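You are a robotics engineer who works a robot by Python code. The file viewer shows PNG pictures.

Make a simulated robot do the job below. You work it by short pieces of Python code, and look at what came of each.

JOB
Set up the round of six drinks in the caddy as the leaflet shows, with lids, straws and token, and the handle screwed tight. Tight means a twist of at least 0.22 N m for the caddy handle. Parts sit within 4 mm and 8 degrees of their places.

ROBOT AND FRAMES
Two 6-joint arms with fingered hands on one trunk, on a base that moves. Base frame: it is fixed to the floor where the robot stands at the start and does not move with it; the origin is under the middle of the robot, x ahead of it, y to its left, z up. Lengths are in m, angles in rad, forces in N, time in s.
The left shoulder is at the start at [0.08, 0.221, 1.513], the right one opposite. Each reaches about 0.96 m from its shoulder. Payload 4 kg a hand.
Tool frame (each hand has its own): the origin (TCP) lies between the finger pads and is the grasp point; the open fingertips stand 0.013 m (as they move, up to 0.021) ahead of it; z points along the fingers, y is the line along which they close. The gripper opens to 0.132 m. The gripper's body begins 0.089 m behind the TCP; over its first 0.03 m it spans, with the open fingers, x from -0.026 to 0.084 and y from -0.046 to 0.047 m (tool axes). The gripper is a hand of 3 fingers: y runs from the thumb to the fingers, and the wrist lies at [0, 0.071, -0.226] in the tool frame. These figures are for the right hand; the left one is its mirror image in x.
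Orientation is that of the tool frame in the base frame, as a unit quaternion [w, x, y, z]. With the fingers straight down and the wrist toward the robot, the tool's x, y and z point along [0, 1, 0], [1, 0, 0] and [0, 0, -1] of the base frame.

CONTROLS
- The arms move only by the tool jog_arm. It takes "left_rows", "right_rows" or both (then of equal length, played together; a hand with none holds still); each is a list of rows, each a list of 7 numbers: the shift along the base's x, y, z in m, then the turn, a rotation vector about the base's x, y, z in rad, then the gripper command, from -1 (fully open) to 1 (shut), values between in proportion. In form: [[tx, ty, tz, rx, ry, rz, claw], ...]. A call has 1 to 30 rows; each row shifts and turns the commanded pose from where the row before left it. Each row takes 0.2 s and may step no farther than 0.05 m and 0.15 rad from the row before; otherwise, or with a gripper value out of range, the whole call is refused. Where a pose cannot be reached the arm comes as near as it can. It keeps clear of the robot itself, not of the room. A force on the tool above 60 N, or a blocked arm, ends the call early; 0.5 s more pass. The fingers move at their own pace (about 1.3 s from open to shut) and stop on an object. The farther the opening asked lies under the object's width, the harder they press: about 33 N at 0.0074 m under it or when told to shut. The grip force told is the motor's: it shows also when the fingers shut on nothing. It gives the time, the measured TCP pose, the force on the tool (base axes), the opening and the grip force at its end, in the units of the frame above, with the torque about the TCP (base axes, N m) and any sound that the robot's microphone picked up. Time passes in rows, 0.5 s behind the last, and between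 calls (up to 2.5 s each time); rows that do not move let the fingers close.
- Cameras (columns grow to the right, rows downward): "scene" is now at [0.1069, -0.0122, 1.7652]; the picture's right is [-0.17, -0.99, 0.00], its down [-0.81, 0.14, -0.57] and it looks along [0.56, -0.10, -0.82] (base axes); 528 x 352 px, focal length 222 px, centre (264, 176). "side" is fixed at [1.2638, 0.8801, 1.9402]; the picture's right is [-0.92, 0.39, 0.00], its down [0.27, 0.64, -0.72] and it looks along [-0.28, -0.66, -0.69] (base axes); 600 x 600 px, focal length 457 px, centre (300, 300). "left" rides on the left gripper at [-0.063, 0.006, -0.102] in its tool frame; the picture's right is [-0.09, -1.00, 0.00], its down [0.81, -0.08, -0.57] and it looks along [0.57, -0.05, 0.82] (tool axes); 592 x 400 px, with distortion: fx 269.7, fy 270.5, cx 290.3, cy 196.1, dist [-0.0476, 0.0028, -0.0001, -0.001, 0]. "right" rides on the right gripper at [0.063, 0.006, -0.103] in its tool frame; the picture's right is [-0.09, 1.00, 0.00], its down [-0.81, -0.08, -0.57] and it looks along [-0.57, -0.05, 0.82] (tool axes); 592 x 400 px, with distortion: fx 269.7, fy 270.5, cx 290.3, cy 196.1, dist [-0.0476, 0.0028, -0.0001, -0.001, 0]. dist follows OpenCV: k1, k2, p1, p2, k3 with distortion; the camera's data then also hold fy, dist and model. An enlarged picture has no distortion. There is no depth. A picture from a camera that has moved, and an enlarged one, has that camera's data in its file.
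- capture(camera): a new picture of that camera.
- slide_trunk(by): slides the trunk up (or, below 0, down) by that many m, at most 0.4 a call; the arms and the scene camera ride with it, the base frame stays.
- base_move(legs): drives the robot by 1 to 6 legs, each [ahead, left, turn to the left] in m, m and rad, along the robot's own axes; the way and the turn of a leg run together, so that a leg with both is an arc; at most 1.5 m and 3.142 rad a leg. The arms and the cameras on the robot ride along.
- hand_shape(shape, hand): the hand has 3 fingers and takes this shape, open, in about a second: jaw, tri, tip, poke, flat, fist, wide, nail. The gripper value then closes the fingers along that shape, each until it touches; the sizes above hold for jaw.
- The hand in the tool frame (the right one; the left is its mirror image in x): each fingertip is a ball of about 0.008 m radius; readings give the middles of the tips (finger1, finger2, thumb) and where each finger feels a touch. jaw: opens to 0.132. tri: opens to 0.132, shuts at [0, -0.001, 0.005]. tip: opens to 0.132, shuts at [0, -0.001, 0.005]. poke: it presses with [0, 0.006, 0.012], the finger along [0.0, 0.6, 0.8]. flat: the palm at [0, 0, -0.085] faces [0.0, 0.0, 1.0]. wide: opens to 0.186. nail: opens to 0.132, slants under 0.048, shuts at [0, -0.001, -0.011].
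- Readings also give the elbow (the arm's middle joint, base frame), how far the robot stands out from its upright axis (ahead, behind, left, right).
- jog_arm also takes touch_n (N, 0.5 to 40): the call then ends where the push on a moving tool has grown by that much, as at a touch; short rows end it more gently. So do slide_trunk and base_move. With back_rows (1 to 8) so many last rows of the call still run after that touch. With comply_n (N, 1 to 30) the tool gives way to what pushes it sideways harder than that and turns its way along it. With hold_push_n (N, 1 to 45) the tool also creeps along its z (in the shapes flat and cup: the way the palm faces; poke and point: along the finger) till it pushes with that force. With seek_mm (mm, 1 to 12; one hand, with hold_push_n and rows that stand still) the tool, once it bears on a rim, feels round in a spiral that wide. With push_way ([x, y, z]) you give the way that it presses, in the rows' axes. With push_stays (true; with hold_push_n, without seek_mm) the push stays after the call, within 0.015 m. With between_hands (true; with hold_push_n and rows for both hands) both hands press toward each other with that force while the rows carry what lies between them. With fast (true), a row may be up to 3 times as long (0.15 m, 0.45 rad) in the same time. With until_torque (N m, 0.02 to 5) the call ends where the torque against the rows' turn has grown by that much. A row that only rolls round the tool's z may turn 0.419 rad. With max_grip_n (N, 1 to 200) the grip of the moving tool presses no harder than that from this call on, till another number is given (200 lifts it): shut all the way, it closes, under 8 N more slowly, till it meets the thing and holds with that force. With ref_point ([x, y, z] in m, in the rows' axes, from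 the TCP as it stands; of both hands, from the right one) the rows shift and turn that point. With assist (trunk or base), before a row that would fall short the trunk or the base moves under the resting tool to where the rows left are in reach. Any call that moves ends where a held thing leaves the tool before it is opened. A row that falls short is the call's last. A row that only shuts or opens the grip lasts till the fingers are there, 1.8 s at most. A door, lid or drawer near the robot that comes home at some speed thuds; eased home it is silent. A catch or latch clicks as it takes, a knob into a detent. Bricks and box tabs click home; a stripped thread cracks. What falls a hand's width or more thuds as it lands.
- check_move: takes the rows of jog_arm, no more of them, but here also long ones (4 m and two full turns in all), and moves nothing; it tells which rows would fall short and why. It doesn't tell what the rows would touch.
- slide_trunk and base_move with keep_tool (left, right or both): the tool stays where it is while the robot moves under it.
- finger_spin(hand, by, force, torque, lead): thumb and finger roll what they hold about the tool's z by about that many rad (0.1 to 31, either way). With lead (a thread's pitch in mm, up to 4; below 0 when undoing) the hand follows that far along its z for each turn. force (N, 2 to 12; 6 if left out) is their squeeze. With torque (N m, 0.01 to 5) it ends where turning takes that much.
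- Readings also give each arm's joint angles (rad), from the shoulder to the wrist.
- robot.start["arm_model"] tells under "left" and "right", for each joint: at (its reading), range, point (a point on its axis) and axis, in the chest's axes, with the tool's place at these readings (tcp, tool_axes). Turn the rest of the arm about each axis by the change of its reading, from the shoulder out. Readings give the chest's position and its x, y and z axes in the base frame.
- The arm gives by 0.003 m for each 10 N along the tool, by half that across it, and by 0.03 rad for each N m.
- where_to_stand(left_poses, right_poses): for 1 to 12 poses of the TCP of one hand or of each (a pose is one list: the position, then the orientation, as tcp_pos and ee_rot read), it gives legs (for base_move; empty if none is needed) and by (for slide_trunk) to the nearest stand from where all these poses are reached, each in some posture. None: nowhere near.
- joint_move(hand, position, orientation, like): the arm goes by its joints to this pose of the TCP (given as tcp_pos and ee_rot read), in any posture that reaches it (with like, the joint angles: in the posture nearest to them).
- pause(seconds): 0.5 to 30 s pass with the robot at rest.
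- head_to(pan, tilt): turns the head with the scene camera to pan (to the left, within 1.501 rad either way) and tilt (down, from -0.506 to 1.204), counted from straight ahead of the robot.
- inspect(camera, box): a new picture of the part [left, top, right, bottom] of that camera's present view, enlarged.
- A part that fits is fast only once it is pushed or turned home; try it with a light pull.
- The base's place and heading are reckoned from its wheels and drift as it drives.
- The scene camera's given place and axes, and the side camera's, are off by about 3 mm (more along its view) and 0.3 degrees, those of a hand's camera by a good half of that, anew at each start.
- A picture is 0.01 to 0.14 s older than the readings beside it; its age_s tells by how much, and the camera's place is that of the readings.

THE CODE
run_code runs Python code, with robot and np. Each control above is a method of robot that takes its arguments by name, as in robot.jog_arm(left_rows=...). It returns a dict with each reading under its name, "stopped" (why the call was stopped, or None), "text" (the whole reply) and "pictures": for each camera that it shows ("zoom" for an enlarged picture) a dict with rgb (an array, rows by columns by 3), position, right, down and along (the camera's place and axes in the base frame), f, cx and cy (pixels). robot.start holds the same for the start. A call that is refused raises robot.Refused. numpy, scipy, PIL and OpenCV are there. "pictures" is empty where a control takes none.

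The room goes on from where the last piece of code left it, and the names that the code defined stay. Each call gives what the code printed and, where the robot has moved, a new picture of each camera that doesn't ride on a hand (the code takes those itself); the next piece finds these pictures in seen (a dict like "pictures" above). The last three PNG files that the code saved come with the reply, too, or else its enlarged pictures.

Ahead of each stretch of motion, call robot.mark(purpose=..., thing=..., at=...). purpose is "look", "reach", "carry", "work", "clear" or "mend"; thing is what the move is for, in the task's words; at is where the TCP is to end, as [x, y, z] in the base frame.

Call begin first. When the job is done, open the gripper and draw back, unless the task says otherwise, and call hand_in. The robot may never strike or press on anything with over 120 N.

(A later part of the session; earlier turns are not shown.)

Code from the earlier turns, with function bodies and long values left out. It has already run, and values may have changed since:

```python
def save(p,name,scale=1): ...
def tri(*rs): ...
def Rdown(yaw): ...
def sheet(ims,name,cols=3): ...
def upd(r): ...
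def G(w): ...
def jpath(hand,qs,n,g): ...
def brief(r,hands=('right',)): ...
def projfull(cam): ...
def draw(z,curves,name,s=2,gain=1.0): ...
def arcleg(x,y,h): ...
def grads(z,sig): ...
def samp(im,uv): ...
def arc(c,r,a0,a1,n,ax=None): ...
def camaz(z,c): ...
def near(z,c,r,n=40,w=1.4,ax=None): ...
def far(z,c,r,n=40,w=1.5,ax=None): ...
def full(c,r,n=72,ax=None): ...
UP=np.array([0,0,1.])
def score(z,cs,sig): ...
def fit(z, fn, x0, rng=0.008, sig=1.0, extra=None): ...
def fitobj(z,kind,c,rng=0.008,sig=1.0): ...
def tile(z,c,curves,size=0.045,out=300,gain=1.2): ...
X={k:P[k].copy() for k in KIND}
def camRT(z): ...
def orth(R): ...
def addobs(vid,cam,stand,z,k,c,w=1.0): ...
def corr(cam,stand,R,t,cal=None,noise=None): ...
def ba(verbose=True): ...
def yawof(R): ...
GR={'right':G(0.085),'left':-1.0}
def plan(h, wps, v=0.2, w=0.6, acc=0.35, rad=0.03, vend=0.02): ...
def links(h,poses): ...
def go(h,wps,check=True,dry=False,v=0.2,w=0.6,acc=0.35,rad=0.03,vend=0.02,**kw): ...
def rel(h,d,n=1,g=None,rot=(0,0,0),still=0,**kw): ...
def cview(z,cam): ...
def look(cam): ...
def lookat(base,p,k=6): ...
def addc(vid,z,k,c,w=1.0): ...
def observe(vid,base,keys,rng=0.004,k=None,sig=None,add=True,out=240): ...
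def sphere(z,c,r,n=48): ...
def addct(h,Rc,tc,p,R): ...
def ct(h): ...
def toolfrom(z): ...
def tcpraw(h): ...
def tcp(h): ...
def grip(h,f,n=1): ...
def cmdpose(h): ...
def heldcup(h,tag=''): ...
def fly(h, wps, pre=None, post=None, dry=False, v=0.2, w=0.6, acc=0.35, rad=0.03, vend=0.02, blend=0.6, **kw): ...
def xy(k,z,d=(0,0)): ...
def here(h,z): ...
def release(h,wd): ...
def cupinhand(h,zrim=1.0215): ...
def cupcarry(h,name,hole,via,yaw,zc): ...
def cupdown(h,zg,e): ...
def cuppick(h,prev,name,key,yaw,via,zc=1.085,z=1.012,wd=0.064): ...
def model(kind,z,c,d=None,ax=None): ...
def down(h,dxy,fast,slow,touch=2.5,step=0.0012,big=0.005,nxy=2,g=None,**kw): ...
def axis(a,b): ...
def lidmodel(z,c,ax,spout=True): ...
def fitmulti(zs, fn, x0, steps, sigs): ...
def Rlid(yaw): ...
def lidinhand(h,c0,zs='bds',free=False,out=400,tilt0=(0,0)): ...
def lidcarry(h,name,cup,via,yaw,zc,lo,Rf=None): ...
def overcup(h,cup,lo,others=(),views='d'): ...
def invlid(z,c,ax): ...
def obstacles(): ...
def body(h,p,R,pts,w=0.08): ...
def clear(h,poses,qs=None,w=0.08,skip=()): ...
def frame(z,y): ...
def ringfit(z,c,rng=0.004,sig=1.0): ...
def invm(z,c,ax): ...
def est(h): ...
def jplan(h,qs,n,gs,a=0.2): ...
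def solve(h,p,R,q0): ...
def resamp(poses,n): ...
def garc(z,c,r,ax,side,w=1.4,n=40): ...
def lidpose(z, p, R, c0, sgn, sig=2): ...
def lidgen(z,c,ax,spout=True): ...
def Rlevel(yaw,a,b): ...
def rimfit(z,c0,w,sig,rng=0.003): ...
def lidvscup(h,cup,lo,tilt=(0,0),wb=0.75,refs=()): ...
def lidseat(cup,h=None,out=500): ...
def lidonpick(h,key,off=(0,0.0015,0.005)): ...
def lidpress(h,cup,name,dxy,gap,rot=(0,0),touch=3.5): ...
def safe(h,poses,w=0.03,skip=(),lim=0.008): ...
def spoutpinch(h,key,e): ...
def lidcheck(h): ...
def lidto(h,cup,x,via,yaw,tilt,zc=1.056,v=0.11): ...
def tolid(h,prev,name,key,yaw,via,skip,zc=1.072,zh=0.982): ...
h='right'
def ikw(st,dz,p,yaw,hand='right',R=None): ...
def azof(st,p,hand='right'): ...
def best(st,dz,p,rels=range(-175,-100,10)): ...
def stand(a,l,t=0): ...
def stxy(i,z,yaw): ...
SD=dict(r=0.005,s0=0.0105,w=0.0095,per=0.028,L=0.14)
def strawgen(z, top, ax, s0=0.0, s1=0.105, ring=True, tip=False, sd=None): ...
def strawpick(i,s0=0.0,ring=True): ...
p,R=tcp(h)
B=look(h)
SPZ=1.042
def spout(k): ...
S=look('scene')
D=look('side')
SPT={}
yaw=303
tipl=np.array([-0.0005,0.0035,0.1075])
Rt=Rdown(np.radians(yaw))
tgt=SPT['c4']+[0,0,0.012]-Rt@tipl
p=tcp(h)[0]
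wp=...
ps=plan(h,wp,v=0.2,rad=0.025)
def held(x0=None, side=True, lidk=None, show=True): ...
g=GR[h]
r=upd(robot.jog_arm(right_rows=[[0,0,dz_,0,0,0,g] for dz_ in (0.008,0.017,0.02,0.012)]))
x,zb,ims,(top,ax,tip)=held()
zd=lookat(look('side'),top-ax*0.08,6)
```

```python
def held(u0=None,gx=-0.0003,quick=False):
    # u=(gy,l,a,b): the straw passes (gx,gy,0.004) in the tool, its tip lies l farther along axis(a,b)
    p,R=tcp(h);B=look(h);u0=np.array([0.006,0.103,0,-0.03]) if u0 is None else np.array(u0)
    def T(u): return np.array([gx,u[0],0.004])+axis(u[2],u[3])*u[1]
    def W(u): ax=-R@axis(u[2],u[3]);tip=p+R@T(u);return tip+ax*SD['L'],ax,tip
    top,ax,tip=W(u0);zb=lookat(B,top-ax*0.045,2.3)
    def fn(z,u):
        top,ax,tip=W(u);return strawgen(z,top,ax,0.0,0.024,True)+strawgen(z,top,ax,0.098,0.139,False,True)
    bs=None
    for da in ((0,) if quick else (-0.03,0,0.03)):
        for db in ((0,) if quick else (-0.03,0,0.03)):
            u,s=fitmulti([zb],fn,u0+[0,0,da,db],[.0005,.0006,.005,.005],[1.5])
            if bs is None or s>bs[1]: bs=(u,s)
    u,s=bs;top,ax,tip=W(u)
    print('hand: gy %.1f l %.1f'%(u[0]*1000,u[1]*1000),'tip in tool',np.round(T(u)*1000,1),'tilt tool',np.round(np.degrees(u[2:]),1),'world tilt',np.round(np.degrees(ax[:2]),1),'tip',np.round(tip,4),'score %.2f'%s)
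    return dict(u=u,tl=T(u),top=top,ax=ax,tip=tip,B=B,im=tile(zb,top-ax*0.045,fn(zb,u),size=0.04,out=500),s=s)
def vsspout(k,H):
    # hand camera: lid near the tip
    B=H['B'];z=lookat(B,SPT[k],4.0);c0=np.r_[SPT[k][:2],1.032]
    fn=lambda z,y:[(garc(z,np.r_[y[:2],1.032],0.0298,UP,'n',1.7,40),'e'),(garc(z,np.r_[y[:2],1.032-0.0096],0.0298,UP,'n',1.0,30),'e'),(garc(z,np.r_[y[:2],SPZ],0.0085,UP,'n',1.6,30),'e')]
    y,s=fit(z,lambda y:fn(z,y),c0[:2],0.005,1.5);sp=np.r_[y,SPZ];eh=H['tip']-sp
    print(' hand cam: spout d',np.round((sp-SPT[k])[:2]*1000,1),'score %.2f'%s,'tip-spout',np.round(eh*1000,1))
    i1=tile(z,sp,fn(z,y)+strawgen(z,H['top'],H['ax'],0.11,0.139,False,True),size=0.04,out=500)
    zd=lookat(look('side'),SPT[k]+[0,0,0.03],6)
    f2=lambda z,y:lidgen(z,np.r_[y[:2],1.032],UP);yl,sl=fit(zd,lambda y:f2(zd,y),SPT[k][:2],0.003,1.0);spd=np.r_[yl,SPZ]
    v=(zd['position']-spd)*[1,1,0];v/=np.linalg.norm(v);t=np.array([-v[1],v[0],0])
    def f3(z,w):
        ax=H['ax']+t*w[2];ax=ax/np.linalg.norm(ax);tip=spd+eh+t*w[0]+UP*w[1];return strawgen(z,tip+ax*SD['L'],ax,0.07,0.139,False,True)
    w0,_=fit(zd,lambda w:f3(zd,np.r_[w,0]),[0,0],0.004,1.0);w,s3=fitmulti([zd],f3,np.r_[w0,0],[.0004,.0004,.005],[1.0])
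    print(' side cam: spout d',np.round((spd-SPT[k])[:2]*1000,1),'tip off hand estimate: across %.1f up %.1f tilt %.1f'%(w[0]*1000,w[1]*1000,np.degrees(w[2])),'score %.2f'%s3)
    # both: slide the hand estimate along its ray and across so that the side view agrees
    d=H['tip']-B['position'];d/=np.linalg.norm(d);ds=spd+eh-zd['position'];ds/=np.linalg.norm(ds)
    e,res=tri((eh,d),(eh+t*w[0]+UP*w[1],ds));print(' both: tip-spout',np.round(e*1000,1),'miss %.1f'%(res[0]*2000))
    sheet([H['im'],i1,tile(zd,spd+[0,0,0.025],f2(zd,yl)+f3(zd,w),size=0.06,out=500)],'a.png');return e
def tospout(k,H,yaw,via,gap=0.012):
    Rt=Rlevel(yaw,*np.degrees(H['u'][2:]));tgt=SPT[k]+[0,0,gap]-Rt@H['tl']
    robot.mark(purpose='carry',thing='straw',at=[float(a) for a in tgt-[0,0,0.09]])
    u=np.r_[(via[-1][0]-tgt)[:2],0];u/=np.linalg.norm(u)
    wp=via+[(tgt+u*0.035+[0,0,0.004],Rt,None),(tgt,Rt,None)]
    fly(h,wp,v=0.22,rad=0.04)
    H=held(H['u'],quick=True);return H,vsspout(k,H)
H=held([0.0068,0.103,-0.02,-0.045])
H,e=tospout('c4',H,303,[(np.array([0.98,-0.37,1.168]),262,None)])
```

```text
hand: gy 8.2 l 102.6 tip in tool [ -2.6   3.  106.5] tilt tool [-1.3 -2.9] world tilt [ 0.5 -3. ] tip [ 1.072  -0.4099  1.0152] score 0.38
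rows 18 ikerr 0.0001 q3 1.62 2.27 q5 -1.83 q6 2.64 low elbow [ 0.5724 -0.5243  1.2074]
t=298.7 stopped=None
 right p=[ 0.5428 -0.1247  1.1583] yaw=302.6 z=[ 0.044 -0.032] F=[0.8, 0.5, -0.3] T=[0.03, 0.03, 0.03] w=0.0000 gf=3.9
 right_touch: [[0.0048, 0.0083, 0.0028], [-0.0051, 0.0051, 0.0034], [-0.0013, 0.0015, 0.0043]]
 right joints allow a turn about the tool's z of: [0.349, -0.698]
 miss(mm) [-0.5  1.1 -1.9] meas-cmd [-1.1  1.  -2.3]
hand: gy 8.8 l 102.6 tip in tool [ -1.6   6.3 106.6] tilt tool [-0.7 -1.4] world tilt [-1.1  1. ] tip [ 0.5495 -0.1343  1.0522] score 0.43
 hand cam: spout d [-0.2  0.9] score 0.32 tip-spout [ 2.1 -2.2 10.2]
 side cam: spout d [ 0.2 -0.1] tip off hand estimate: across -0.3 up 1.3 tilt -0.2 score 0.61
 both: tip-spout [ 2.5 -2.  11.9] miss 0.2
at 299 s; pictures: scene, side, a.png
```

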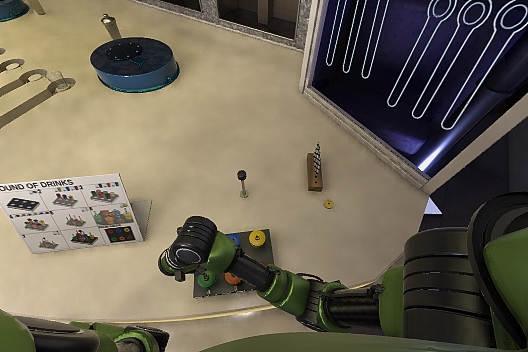

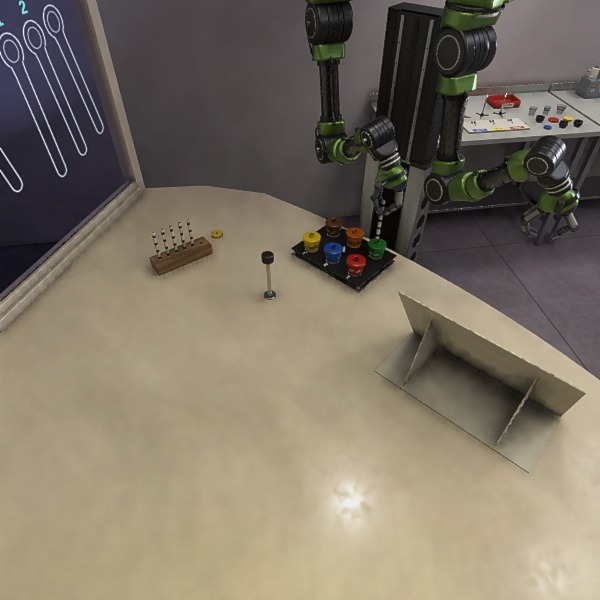

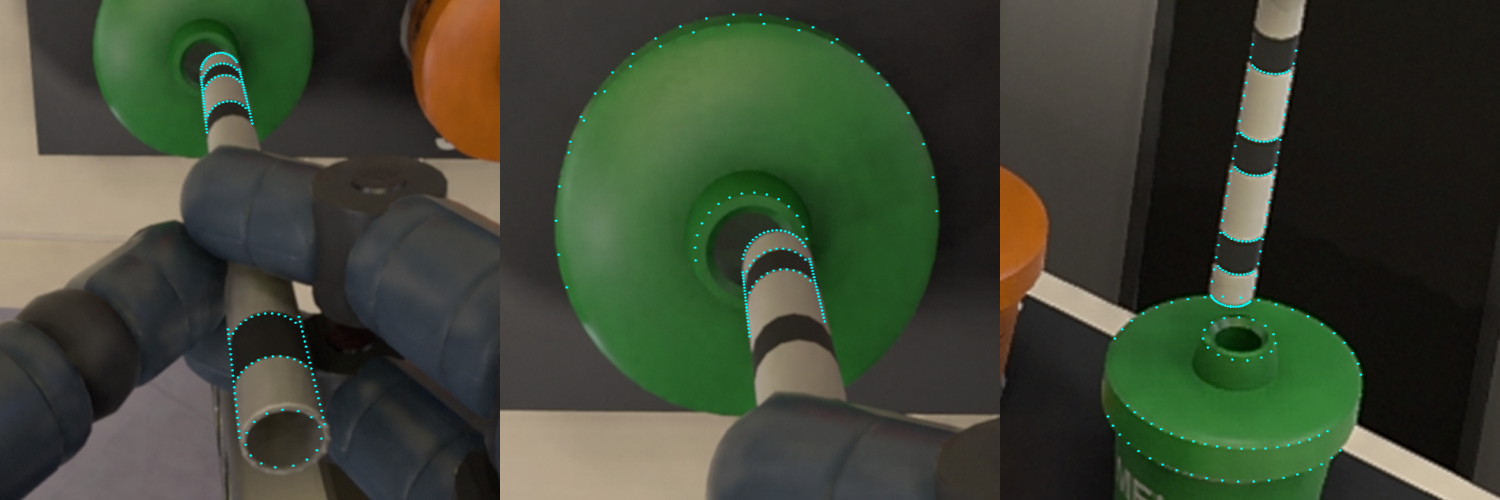

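```python
robot.mark(purpose='work',thing='straw',at=[float(a) for a in tcp(h)[0]-[0,0,0.09]])
g=GR[h]
rows=[[-float(e[0])*0.7,-float(e[1])*0.7,-0.002,0,0,0,g],[-float(e[0])*0.3,-float(e[1])*0.3,-0.003,0,0,0,g]]+[[0,0,-0.004,0,0,0,g]]*5
r=upd(robot.jog_arm(right_rows=rows,touch_n=2));brief(r)
H=held(H['u'],quick=True);e2=vsspout('c4',H)
```

```text
t=300.6 stopped=None
 right p=[ 0.5412 -0.1238  1.1349] yaw=302.6 z=[ 0.046 -0.031] F=[0.0, -0.1, 0.2] T=[0.05, 0.01, 0.02] w=0.0000 gf=4.1
 right_touch: [[0.0052, 0.0079, 0.0031], [-0.0048, 0.0044, 0.0032], [-0.0022, 0.0023, 0.0041]]
 right joints allow a turn about the tool's z of: [0.349, -0.873]
hand: gy 8.8 l 102.6 tip in tool [ -1.5   5.2 106.5] tilt tool [-0.6 -2. ] world tilt [-1.   0.4] tip [ 0.5476 -0.1323  1.0287] score 0.41
 hand cam: spout d [0.1 1.4] score 0.32 tip-spout [ -0.1  -0.8 -13.3]
 side cam: spout d [ 0.3 -0.1] tip off hand estimate: across -0.2 up 1.2 tilt -0.2 score 0.49
 both: tip-spout [  0.3  -0.5 -11.7] miss 0.1
at 301 s; pictures: scene, side, a.png
```

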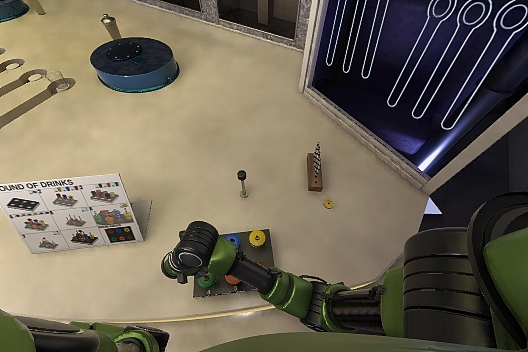

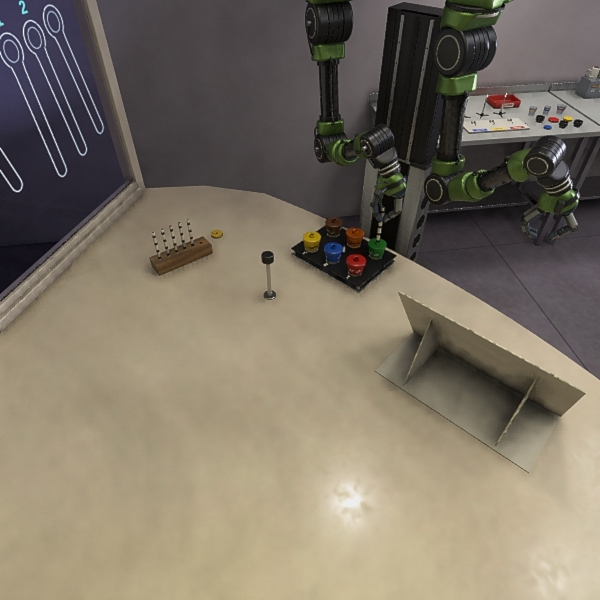

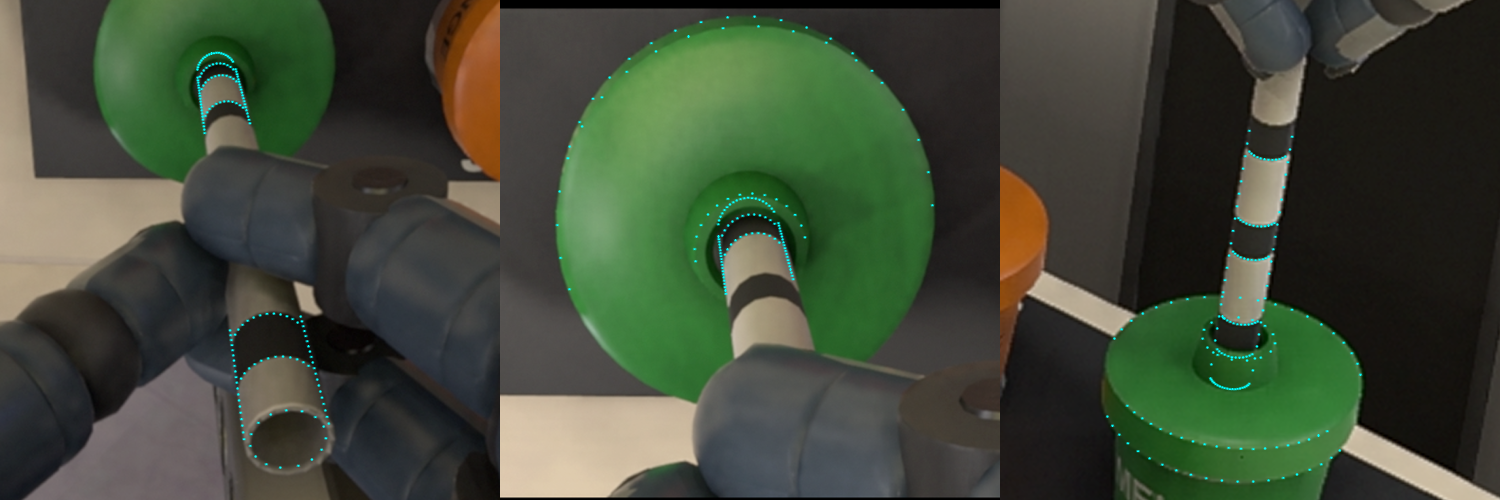

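```python
z0=est(h)[0][2]
rows=[[0.0003,-0.00004,-0.005,0,0,0,g]]*5+[[0,0,-0.005,0,0,0,g]]*6+[[0,0,-0.002,0,0,0,g]]*9
r=upd(robot.jog_arm(right_rows=rows,touch_n=1.5));brief(r);print('down',z0-est(h)[0][2],r['right_fingertips'])
def inglass(k,side_only=False):
    zd=lookat(look('side'),SPT[k]+[0,0,0.025],6);zs=lookat(look('scene'),SPT[k]+[0,0,0.025],6)
    return zd,zs
zd,zs=inglass('c4')
p,R=tcp(h);zb=lookat(look(h),p+R@np.array([0,0.006,0.0]),2.2)
sheet([tile(zd,SPT['c4']+[0,0,0.02],[],size=0.07,out=700),tile(zb,p,[],size=0.04,out=700)],'a.png')
```

```text
t=305.1 stopped=stopped in row 20 (right hand): the force on the tool changed by as much as was asked; the commanded pose now lies on the row's line, as far along as the tool got
 right p=[ 0.5422 -0.1234  1.067 ] yaw=302.7 z=[ 0.043 -0.03 ] F=[-0.8, 0.5, 0.4] T=[-0.01, 0.01, 0.03] w=0.0000 gf=3.4
 right_touch: [[0.0045, 0.0079, 0.0008], None, None]
 right joints allow a turn about the tool's z of: [0.349, -1.047]
 stopped in row 20 (right hand): the force on the tool changed by as much as was asked; the commanded pose now lies on the row's line, as far along as the tool got
down 0.06730245903928145 [[0.0119, 0.0056, 0.0042], [-0.0124, 0.004, 0.006], [0.0002, -0.003, 0.003]]
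at 305 s; pictures: scene, side, a.png
```

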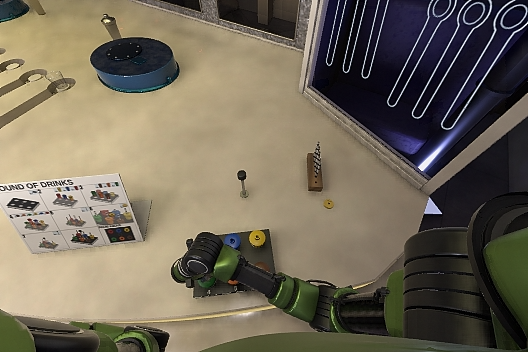

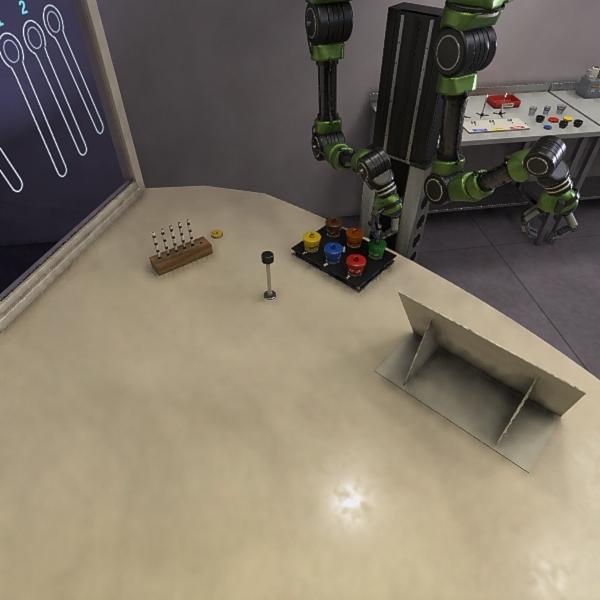

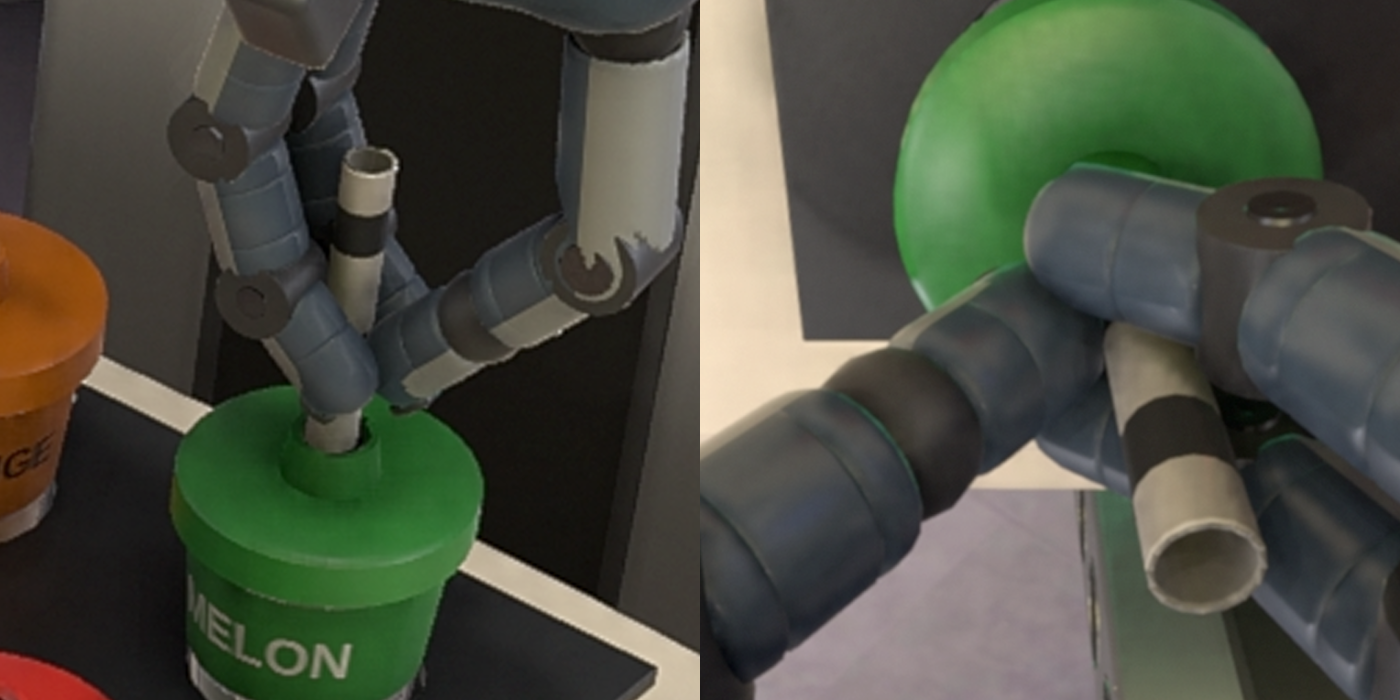

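```python
def stands(k,hand=True,s1=0.06,show=True):
    # straw in a lid: it passes the spout's middle (within 1 mm); fit offset, tilt and top height in the side and one more camera
    zd=lookat(look('side'),SPT[k]+[0,0,0.025],6);z2=lookat(look(h),SPT[k]+[0,0,0.04],2.3) if hand else lookat(look('scene'),SPT[k]+[0,0,0.025],6)
    def fn(z,y):
        ax=axis(y[2],y[3]);return strawgen(z,SPT[k]+[y[0],y[1],0]+ax*y[4],ax,0,s1)
    bs=None
    for a,b in [(0,0),(.05,0),(-.05,0),(0,.05),(0,-.05)]:
        y,s=fitmulti([zd,z2],fn,[0,0,a,b,0.064],[.0005,.0005,.01,.01,.001],[1.0,1.5 if hand else 1.0])
        if bs is None or s>bs[1]: bs=(y,s)
    y,s=bs;print(k,'straw off',np.round(y[:2]*1000,1),'tilt',np.round(np.degrees(y[2:4]),1),'top z %.4f'%(SPZ+y[4]),'score %.2f'%s)
    return y,[tile(zd,SPT[k]+[0,0,0.025],fn(zd,y),size=0.06,out=500),tile(z2,SPT[k]+[0,0,0.04],fn(z2,y),size=0.045,out=500)]
robot.mark(purpose='clear',thing='straw',at=here(h,1.135))
GR[h]=G(0.03)
r=upd(robot.jog_arm(right_rows=[[0,0,-0.001,0,0,0,G(0.012)],[0,0,-0.001,0,0,0,G(0.022)],[0,0,0,0,0,0,G(0.03)]]));brief(r);print(r['right_fingertips'])
y,ims=stands('c4');sheet(ims,'a.png')
```

```text
t=307.3 stopped=None
 right p=[ 0.5432 -0.1234  1.066 ] yaw=302.7 z=[ 0.045 -0.031] F=[-1.5, 0.4, 0.7] T=[0.0, 0.01, 0.03] w=0.0310 gf=0.1
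 right_touch: [[0.0046, 0.0296, 0.0001], [-0.0045, 0.0292, 0.001], None]
 right joints allow a turn about the tool's z of: [0.349, -1.047]
[[0.0123, 0.0252, 0.0045], [-0.0113, 0.0254, 0.0055], [0.0, -0.0239, 0.0038]]
c4 straw off [ 8.4 -6.2] tilt [  6.6 -10.6] top z 1.1101 score 0.38
at 308 s; pictures: scene, side, a.png
```

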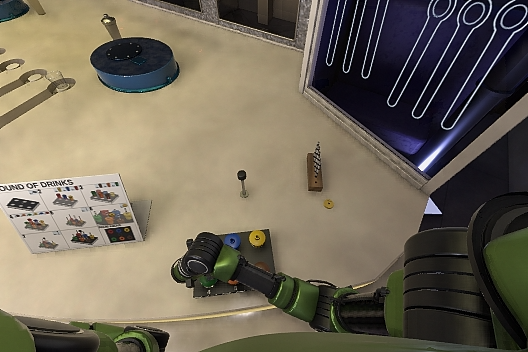

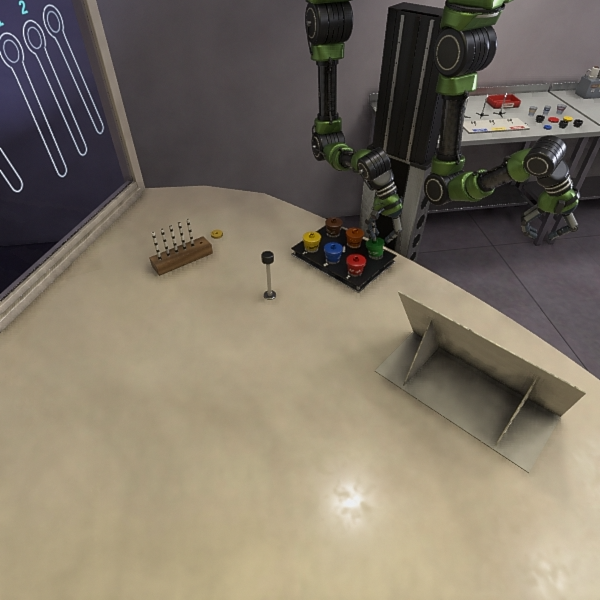

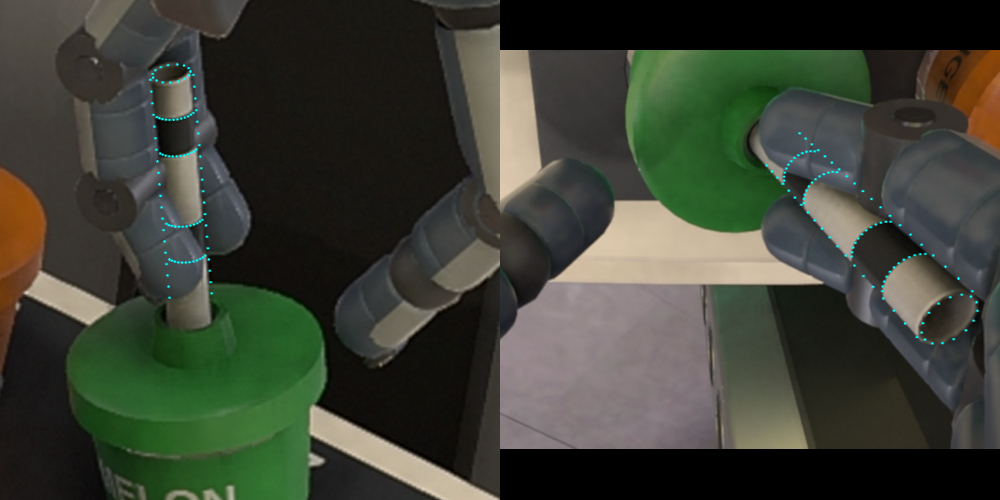

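```python
p,R=tcp(h);d=-R[:,1]*0.020;d[2]=0
robot.mark(purpose='mend',thing='straw',at=[float(a) for a in p+d])
r=rel(h,d,4,still=2);print(r['right_fingertips'])
y,ims=stands('c4');yl,t=lidseat('c4');sheet(ims+[t],'a.png')
```

```text
t=309.0 stopped=None
 right p=[ 0.5317 -0.1066  1.0658] yaw=302.6 z=[ 0.044 -0.032] F=[0.7, -0.8, -0.2] T=[0.0, -0.01, 0.02] w=0.0293 gf=0.0
 left_mean force: [0.07, -0.36, 0.37]
 right_mean force: [0.07, 0.3, -0.45]
 right_touch: [[0.0046, 0.0278, 0.0002], [-0.0054, 0.0269, 0.0018], None]
 right joints allow a turn about the tool's z of: [0.349, -1.047]
[[0.0123, 0.0235, 0.0041], [-0.0116, 0.024, 0.0065], [0.0, -0.0239, 0.0038]]
c4 straw off [-1.1  4.5] tilt [ 1.8 -0.3] top z 1.1089 score 0.38
c4 side: lid across 0.2 mm, top above rim 1.5 mm tilt [0.6 0.8] score 0.32
at 309 s; pictures: scene, side, a.png
```

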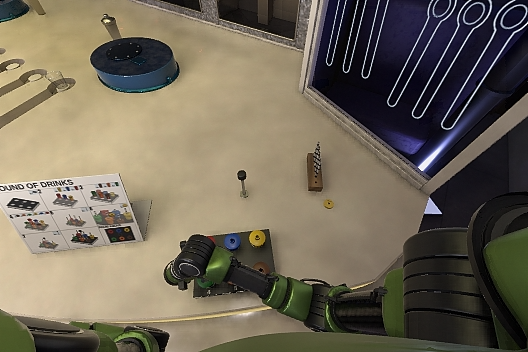

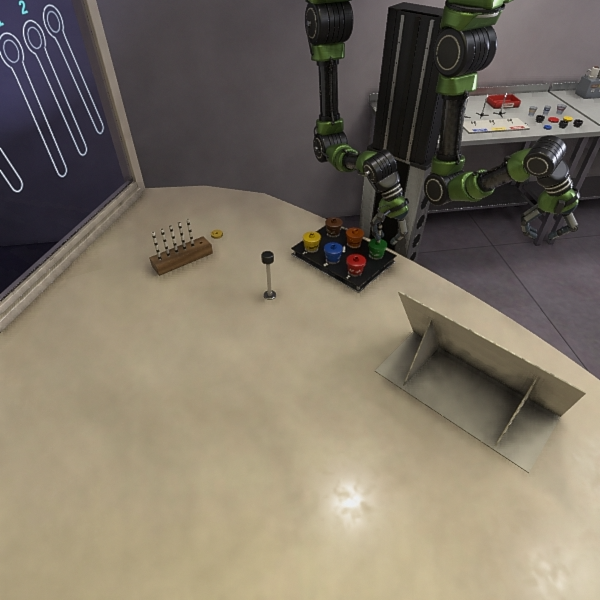

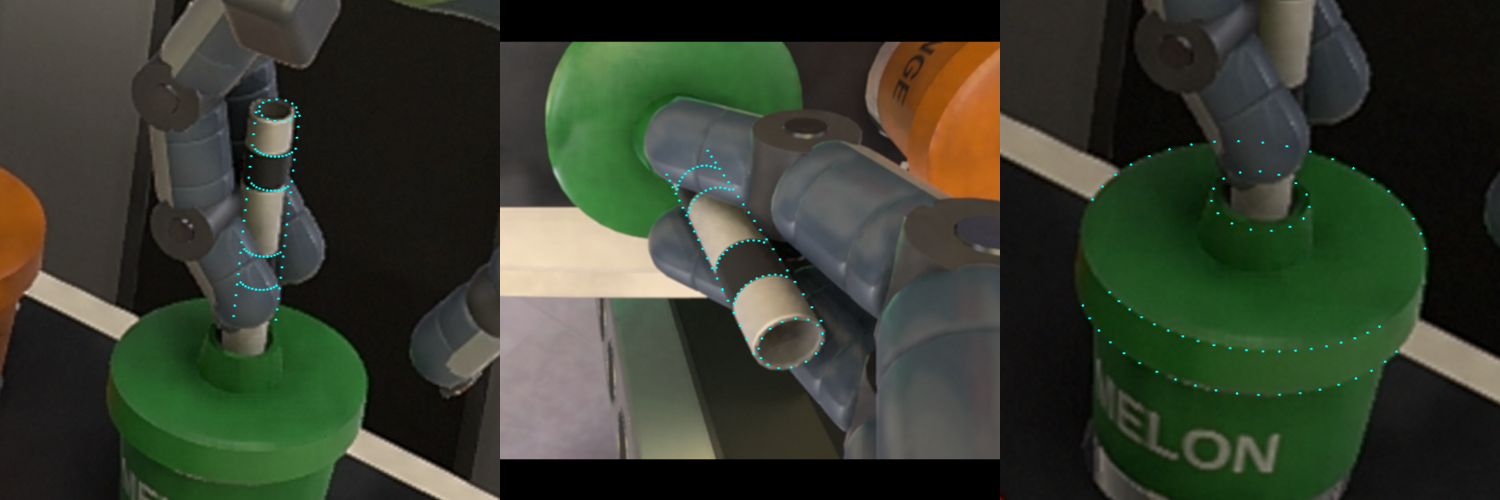

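```python
p,R=tcp(h);u=R[:,1]*[1,1,0];g=GR[h]
rows=[[0,0,-0.0012,0,0,0,g]]+[[float(u[0])*0.0007,float(u[1])*0.0007,-0.0013,0,0,0,g]]*8
r=upd(robot.jog_arm(right_rows=rows,touch_n=3.5));brief(r);print(r['right_fingertips'])
y,ims=stands('c4');yl,t=lidseat('c4');sheet(ims+[t],'a.png')
```

```text
t=311.4 stopped=None
 right p=[ 0.5349 -0.1118  1.0566] yaw=302.7 z=[ 0.045 -0.031] F=[0.5, -0.5, 1.6] T=[-0.01, -0.01, -0.01] w=0.0293 gf=0.1
 right_touch: [[0.0049, 0.0245, 0.0043], [-0.0067, 0.0237, 0.0101], None]
 right joints allow a turn about the tool's z of: [0.349, -1.222]
[[0.0123, 0.0235, 0.0041], [-0.0119, 0.0232, 0.0057], [0.0, -0.0239, 0.0038]]
c4 straw off [-0.5  1.6] tilt [ 2.2 -2.2] top z 1.1046 score 0.44
c4 side: lid across -0.1 mm, top above rim 1.5 mm tilt [1.2 0.2] score 0.31
at 311 s; pictures: scene, side, a.png
```

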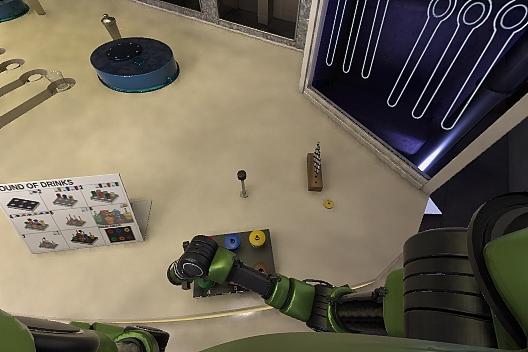

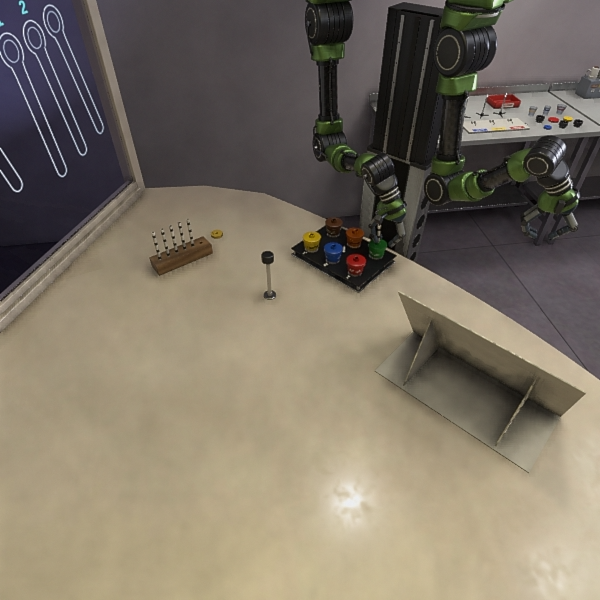

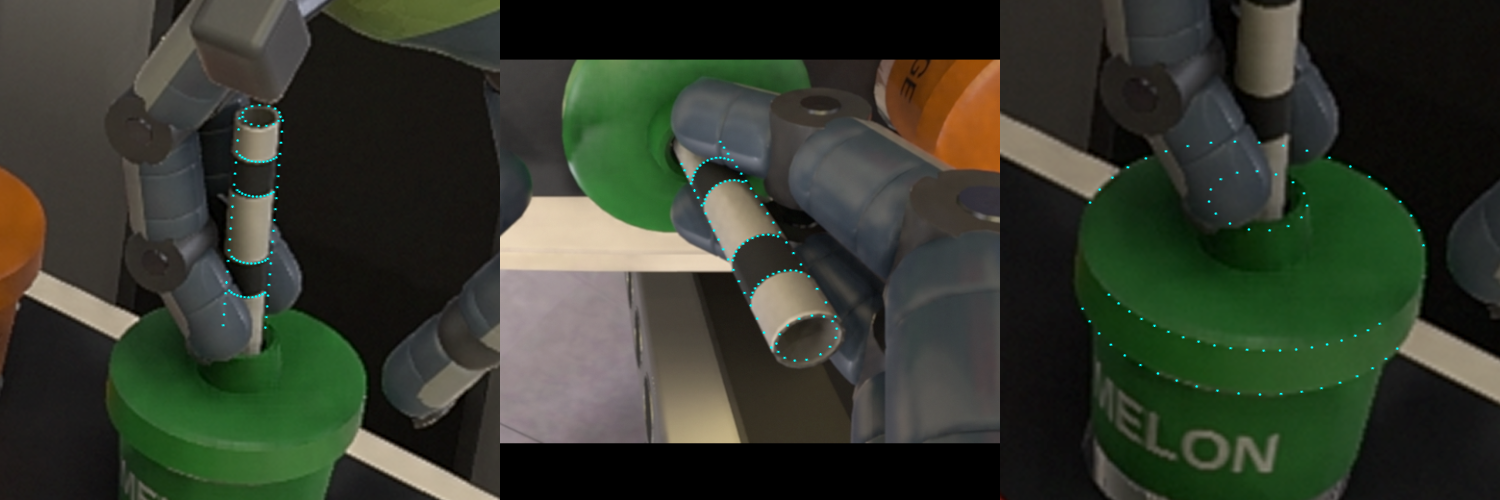

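```python
rows=[[0,0,0.0015,0,0,0,g]]+[[float(u[0])*0.0015,float(u[1])*0.0015,0.0,0,0,0,g]]*9+[[0,0,0,0,0,0,g]]*2
r=upd(robot.jog_arm(right_rows=rows,touch_n=4));brief(r);print(r['right_fingertips'])
y,ims=stands('c4');yl,t=lidseat('c4');sheet(ims+[t],'a.png')
```

```text
t=314.1 stopped=None
 right p=[ 0.5418 -0.124   1.0568] yaw=302.7 z=[ 0.043 -0.031] F=[0.4, 0.7, 0.8] T=[0.05, 0.01, -0.04] w=0.0296 gf=0.1
 left_mean force: [-0.38, 0.26, -0.05]
 right_mean force: [-0.43, 0.16, -0.2]
 right_touch: [[0.0056, 0.0221, 0.0055], None, None]
 right joints allow a turn about the tool's z of: [0.349, -1.047]
[[0.0122, 0.021, 0.0052], [-0.0119, 0.0232, 0.0057], [0.0, -0.0239, 0.0038]]
c4 straw off [ -9.7 -14.5] tilt [13.2 -3.8] top z 1.0941 score 0.22
c4 side: lid across -8.1 mm, top above rim 5.2 mm tilt [ 4.9 -5.6] score 0.30
at 314 s; pictures: scene, side, a.png
```

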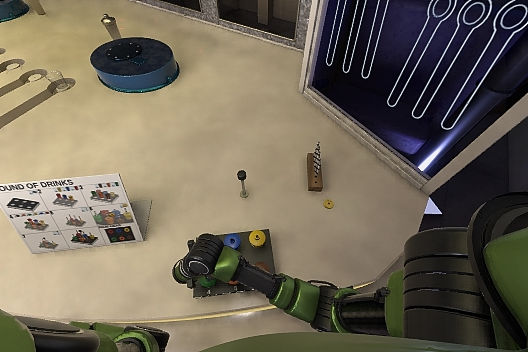

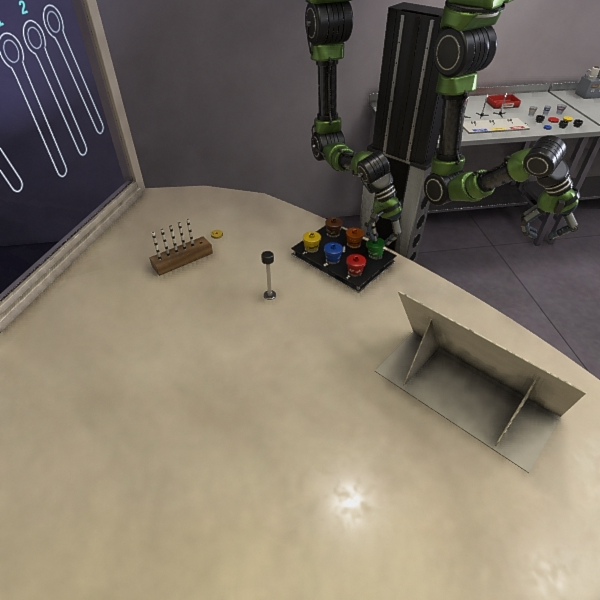

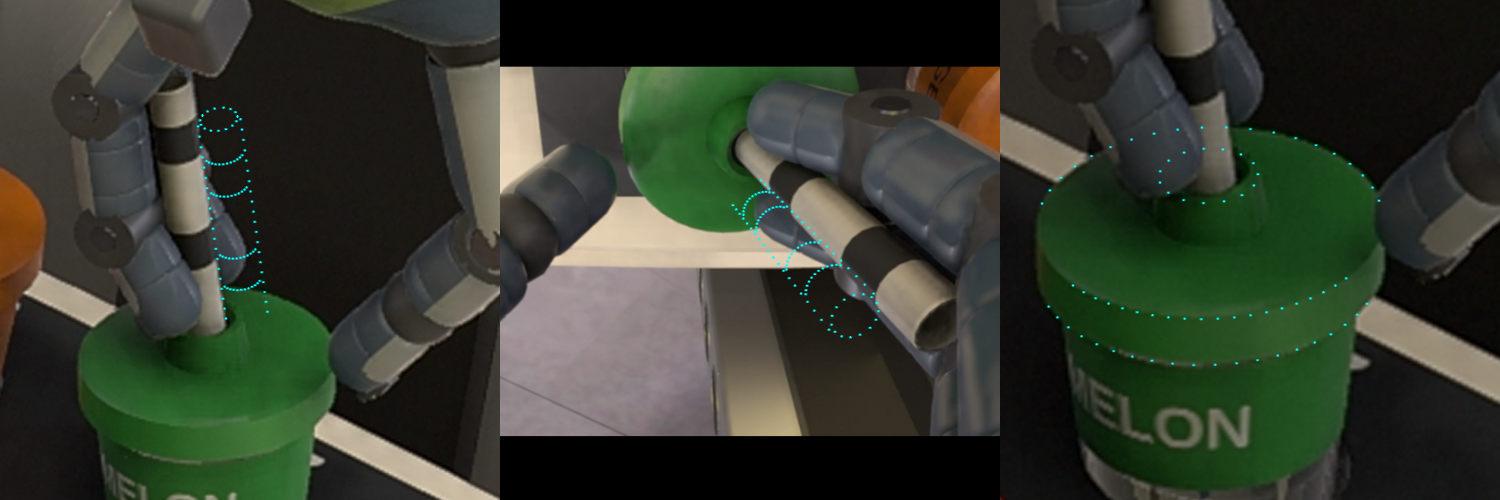

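```python
rows=[[0,0,-0.0008,0,0,0,g]]*6+[[0,0,0,0,0,0,g]]*2
r=upd(robot.jog_arm(right_rows=rows,touch_n=3));brief(r);print(r['right_fingertips'])
y,ims=stands('c4');yl,t=lidseat('c4');sheet(ims+[t],'a.png')
```

```text
t=315.9 stopped=None
 right p=[ 0.5415 -0.1239  1.0518] yaw=302.6 z=[ 0.045 -0.031] F=[-0.2, 0.2, 0.7] T=[0.01, 0.02, 0.0] w=0.0296 gf=0.0
 left_mean force: [0.22, 0.27, -0.1]
 right_mean force: [0.07, 0.22, -0.49]
 right joints allow a turn about the tool's z of: [0.349, -1.222]
[[0.0117, 0.0225, 0.0046], [-0.0119, 0.0232, 0.0057], [0.0, -0.0239, 0.0038]]
c4 straw off [-0.2  3.2] tilt [ 5.1 -3.1] top z 1.1068 score 0.41
c4 side: lid across -0.1 mm, top above rim 1.4 mm tilt [0.5 1. ] score 0.29
at 316 s; pictures: scene, side, a.png
```

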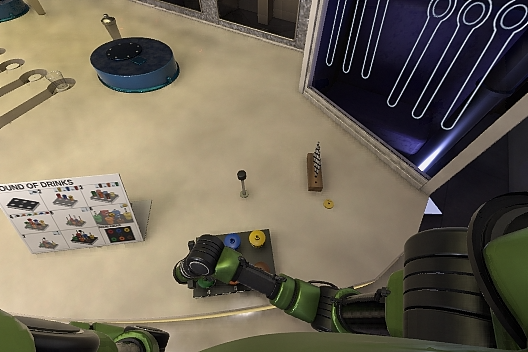

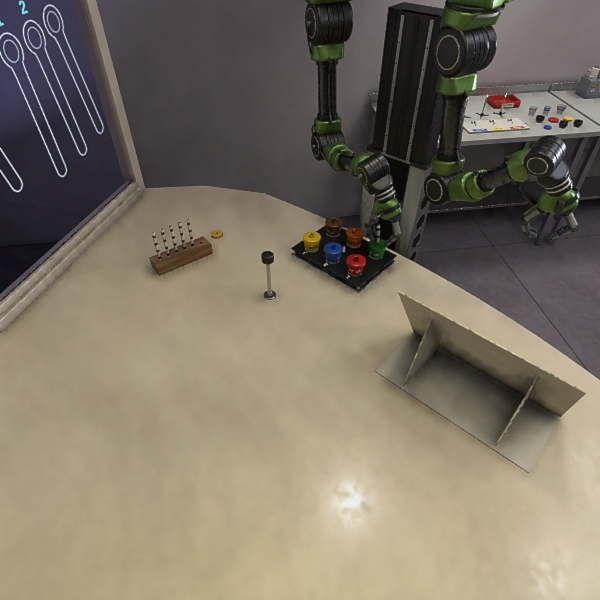

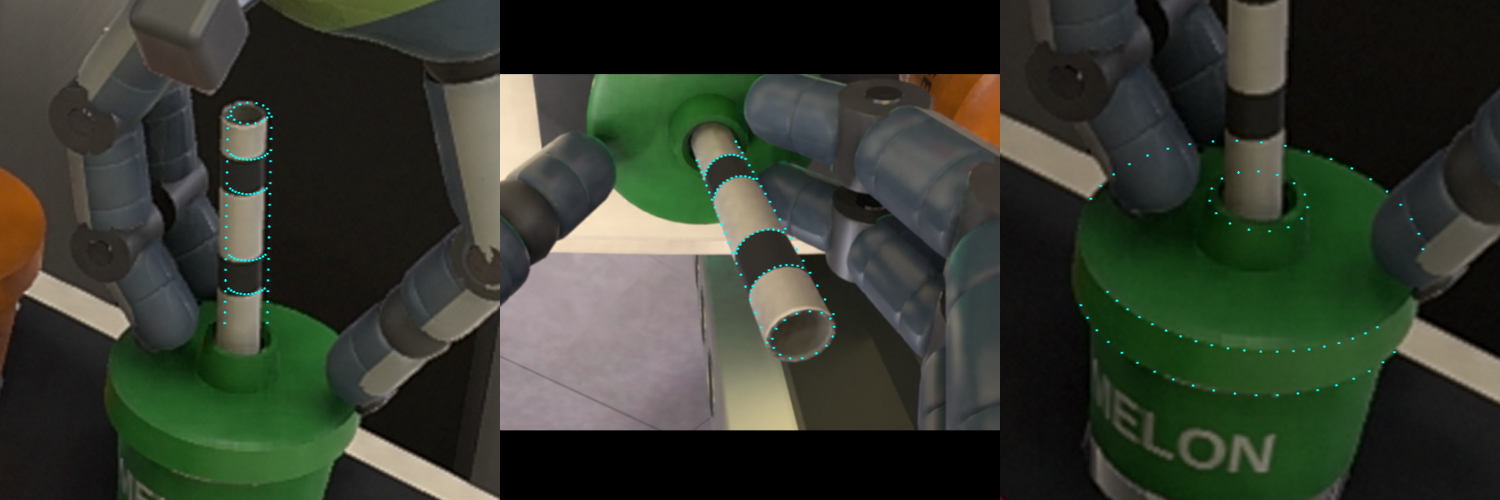

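```python
def lidin(z,k):
    if z['cam'] in('left','right'):
        fn=lambda y:[(garc(z,np.r_[y[:2],1.032],0.0298,UP,'n',3.0,60),'e'),(garc(z,np.r_[y[:2],SPZ],0.0085,UP,'n',1.6,30),'e')];sg=1.5
    else:
        fn=lambda y:lidgen(z,np.r_[y[:2],1.032],UP);sg=1.0
    y,s=fit(z,fn,SPT[k][:2],0.004,sg);return np.r_[y,SPZ],fn(y)
def stands(k,hand=True,s1=0.06,out=500):
    zd=lookat(look('side'),SPT[k]+[0,0,0.025],6);z2=lookat(look(h),SPT[k]+[0,0,0.025],1.9) if hand else lookat(look('scene'),SPT[k]+[0,0,0.025],6)
    L={z['cam']:lidin(z,k) for z in(zd,z2)}
    def fn(z,y):
        ax=axis(y[2],y[3]);return strawgen(z,L[z['cam']][0]+[y[0],y[1],0]+ax*y[4],ax,0,s1)
    bs=None
    for a,b in [(0,0),(.06,0),(-.06,0),(0,.06),(0,-.06)]:
        y,s=fitmulti([zd,z2],fn,[0,0,a,b,0.064],[.0005,.0005,.01,.01,.001],[1.0,1.5 if hand else 1.0])
        if bs is None or s>bs[1]: bs=(y,s)
    y,s=bs;print(k,'lid d',[np.round((v[0]-SPT[k])[:2]*1000,1).tolist() for v in L.values()],'straw off',np.round(y[:2]*1000,1),'tilt',np.round(np.degrees(y[2:4]),1),'top z %.4f'%(SPZ+y[4]),'foot off',np.round((y[:2]-y[2:4]*(0.14-y[4]))*1000,1),'score %.2f'%s)
    return y,[tile(zd,SPT[k]+[0,0,0.025],fn(zd,y)+L['side'][1],size=0.06,out=out),tile(z2,SPT[k]+[0,0,0.025],fn(z2,y)+L[z2['cam']][1],size=0.05,out=out)],L[z2['cam']][0]
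y,ims,sp=stands('c4',out=700);sheet(ims,'a.png')
p,R=tcp(h);print('spout in tool',np.round(R.T@(sp-p)*1000,1),'lean in tool',np.round(np.degrees(R.T@np.r_[y[2:4],0]),1))
```

```text
c4 lid d [[-0.4, 0.9], [-1.2, 0.8]] straw off [1.4 2.4] tilt [ 4.9 -2.9] top z 1.1072 foot off [-5.   6.2] score 0.47
spout in tool [-0.5  9.1 10.3] lean in tool [2.6 5.1 0.3]
at 316 s; pictures: a.png
```

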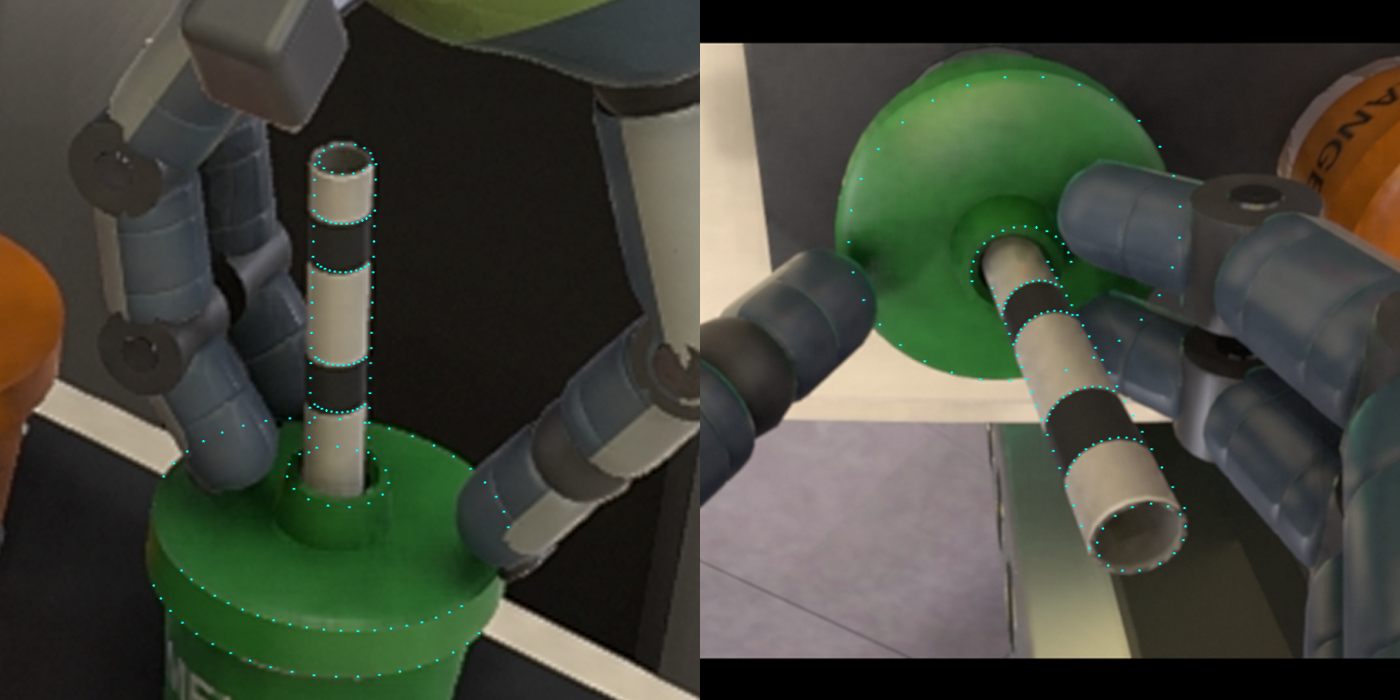

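```python
p,R=tcp(h);u=R[:,1]*[1,1,0];g=GR[h]
def rw(a,z_,g_=None): return [float(u[0]*a),float(u[1]*a),float(z_),0,0,0,g if g_ is None else g_]
rows=[rw(0,0.008),rw(0,0.016),rw(-0.001,0.015),rw(-0.003,0.007),rw(-0.003,0),rw(-0.003,0),rw(-0.0018,0),rw(-0.001,0),rw(0,0),rw(0.003,0),rw(0.003,0.005),rw(0,0.015),rw(0,0.012)]
r=upd(robot.jog_arm(right_rows=rows));brief(r)
y,ims,sp=stands('c4',out=700);sheet(ims,'a.png')
```

```text
t=318.9 stopped=None
 right p=[ 0.5382 -0.1184  1.1274] yaw=302.6 z=[ 0.045 -0.031] F=[-0.4, -0.1, 0.5] T=[0.02, -0.04, -0.02] w=0.0296 gf=0.0
 right joints allow a turn about the tool's z of: [0.349, -0.873]
c4 lid d [[-0.6, 0.8], [-0.3, 2.6]] straw off [ 0.3 -0.2] tilt [-1.1  1.4] top z 1.1043 foot off [ 1.8 -2.1] score 0.53
at 319 s; pictures: scene, side, a.png
```

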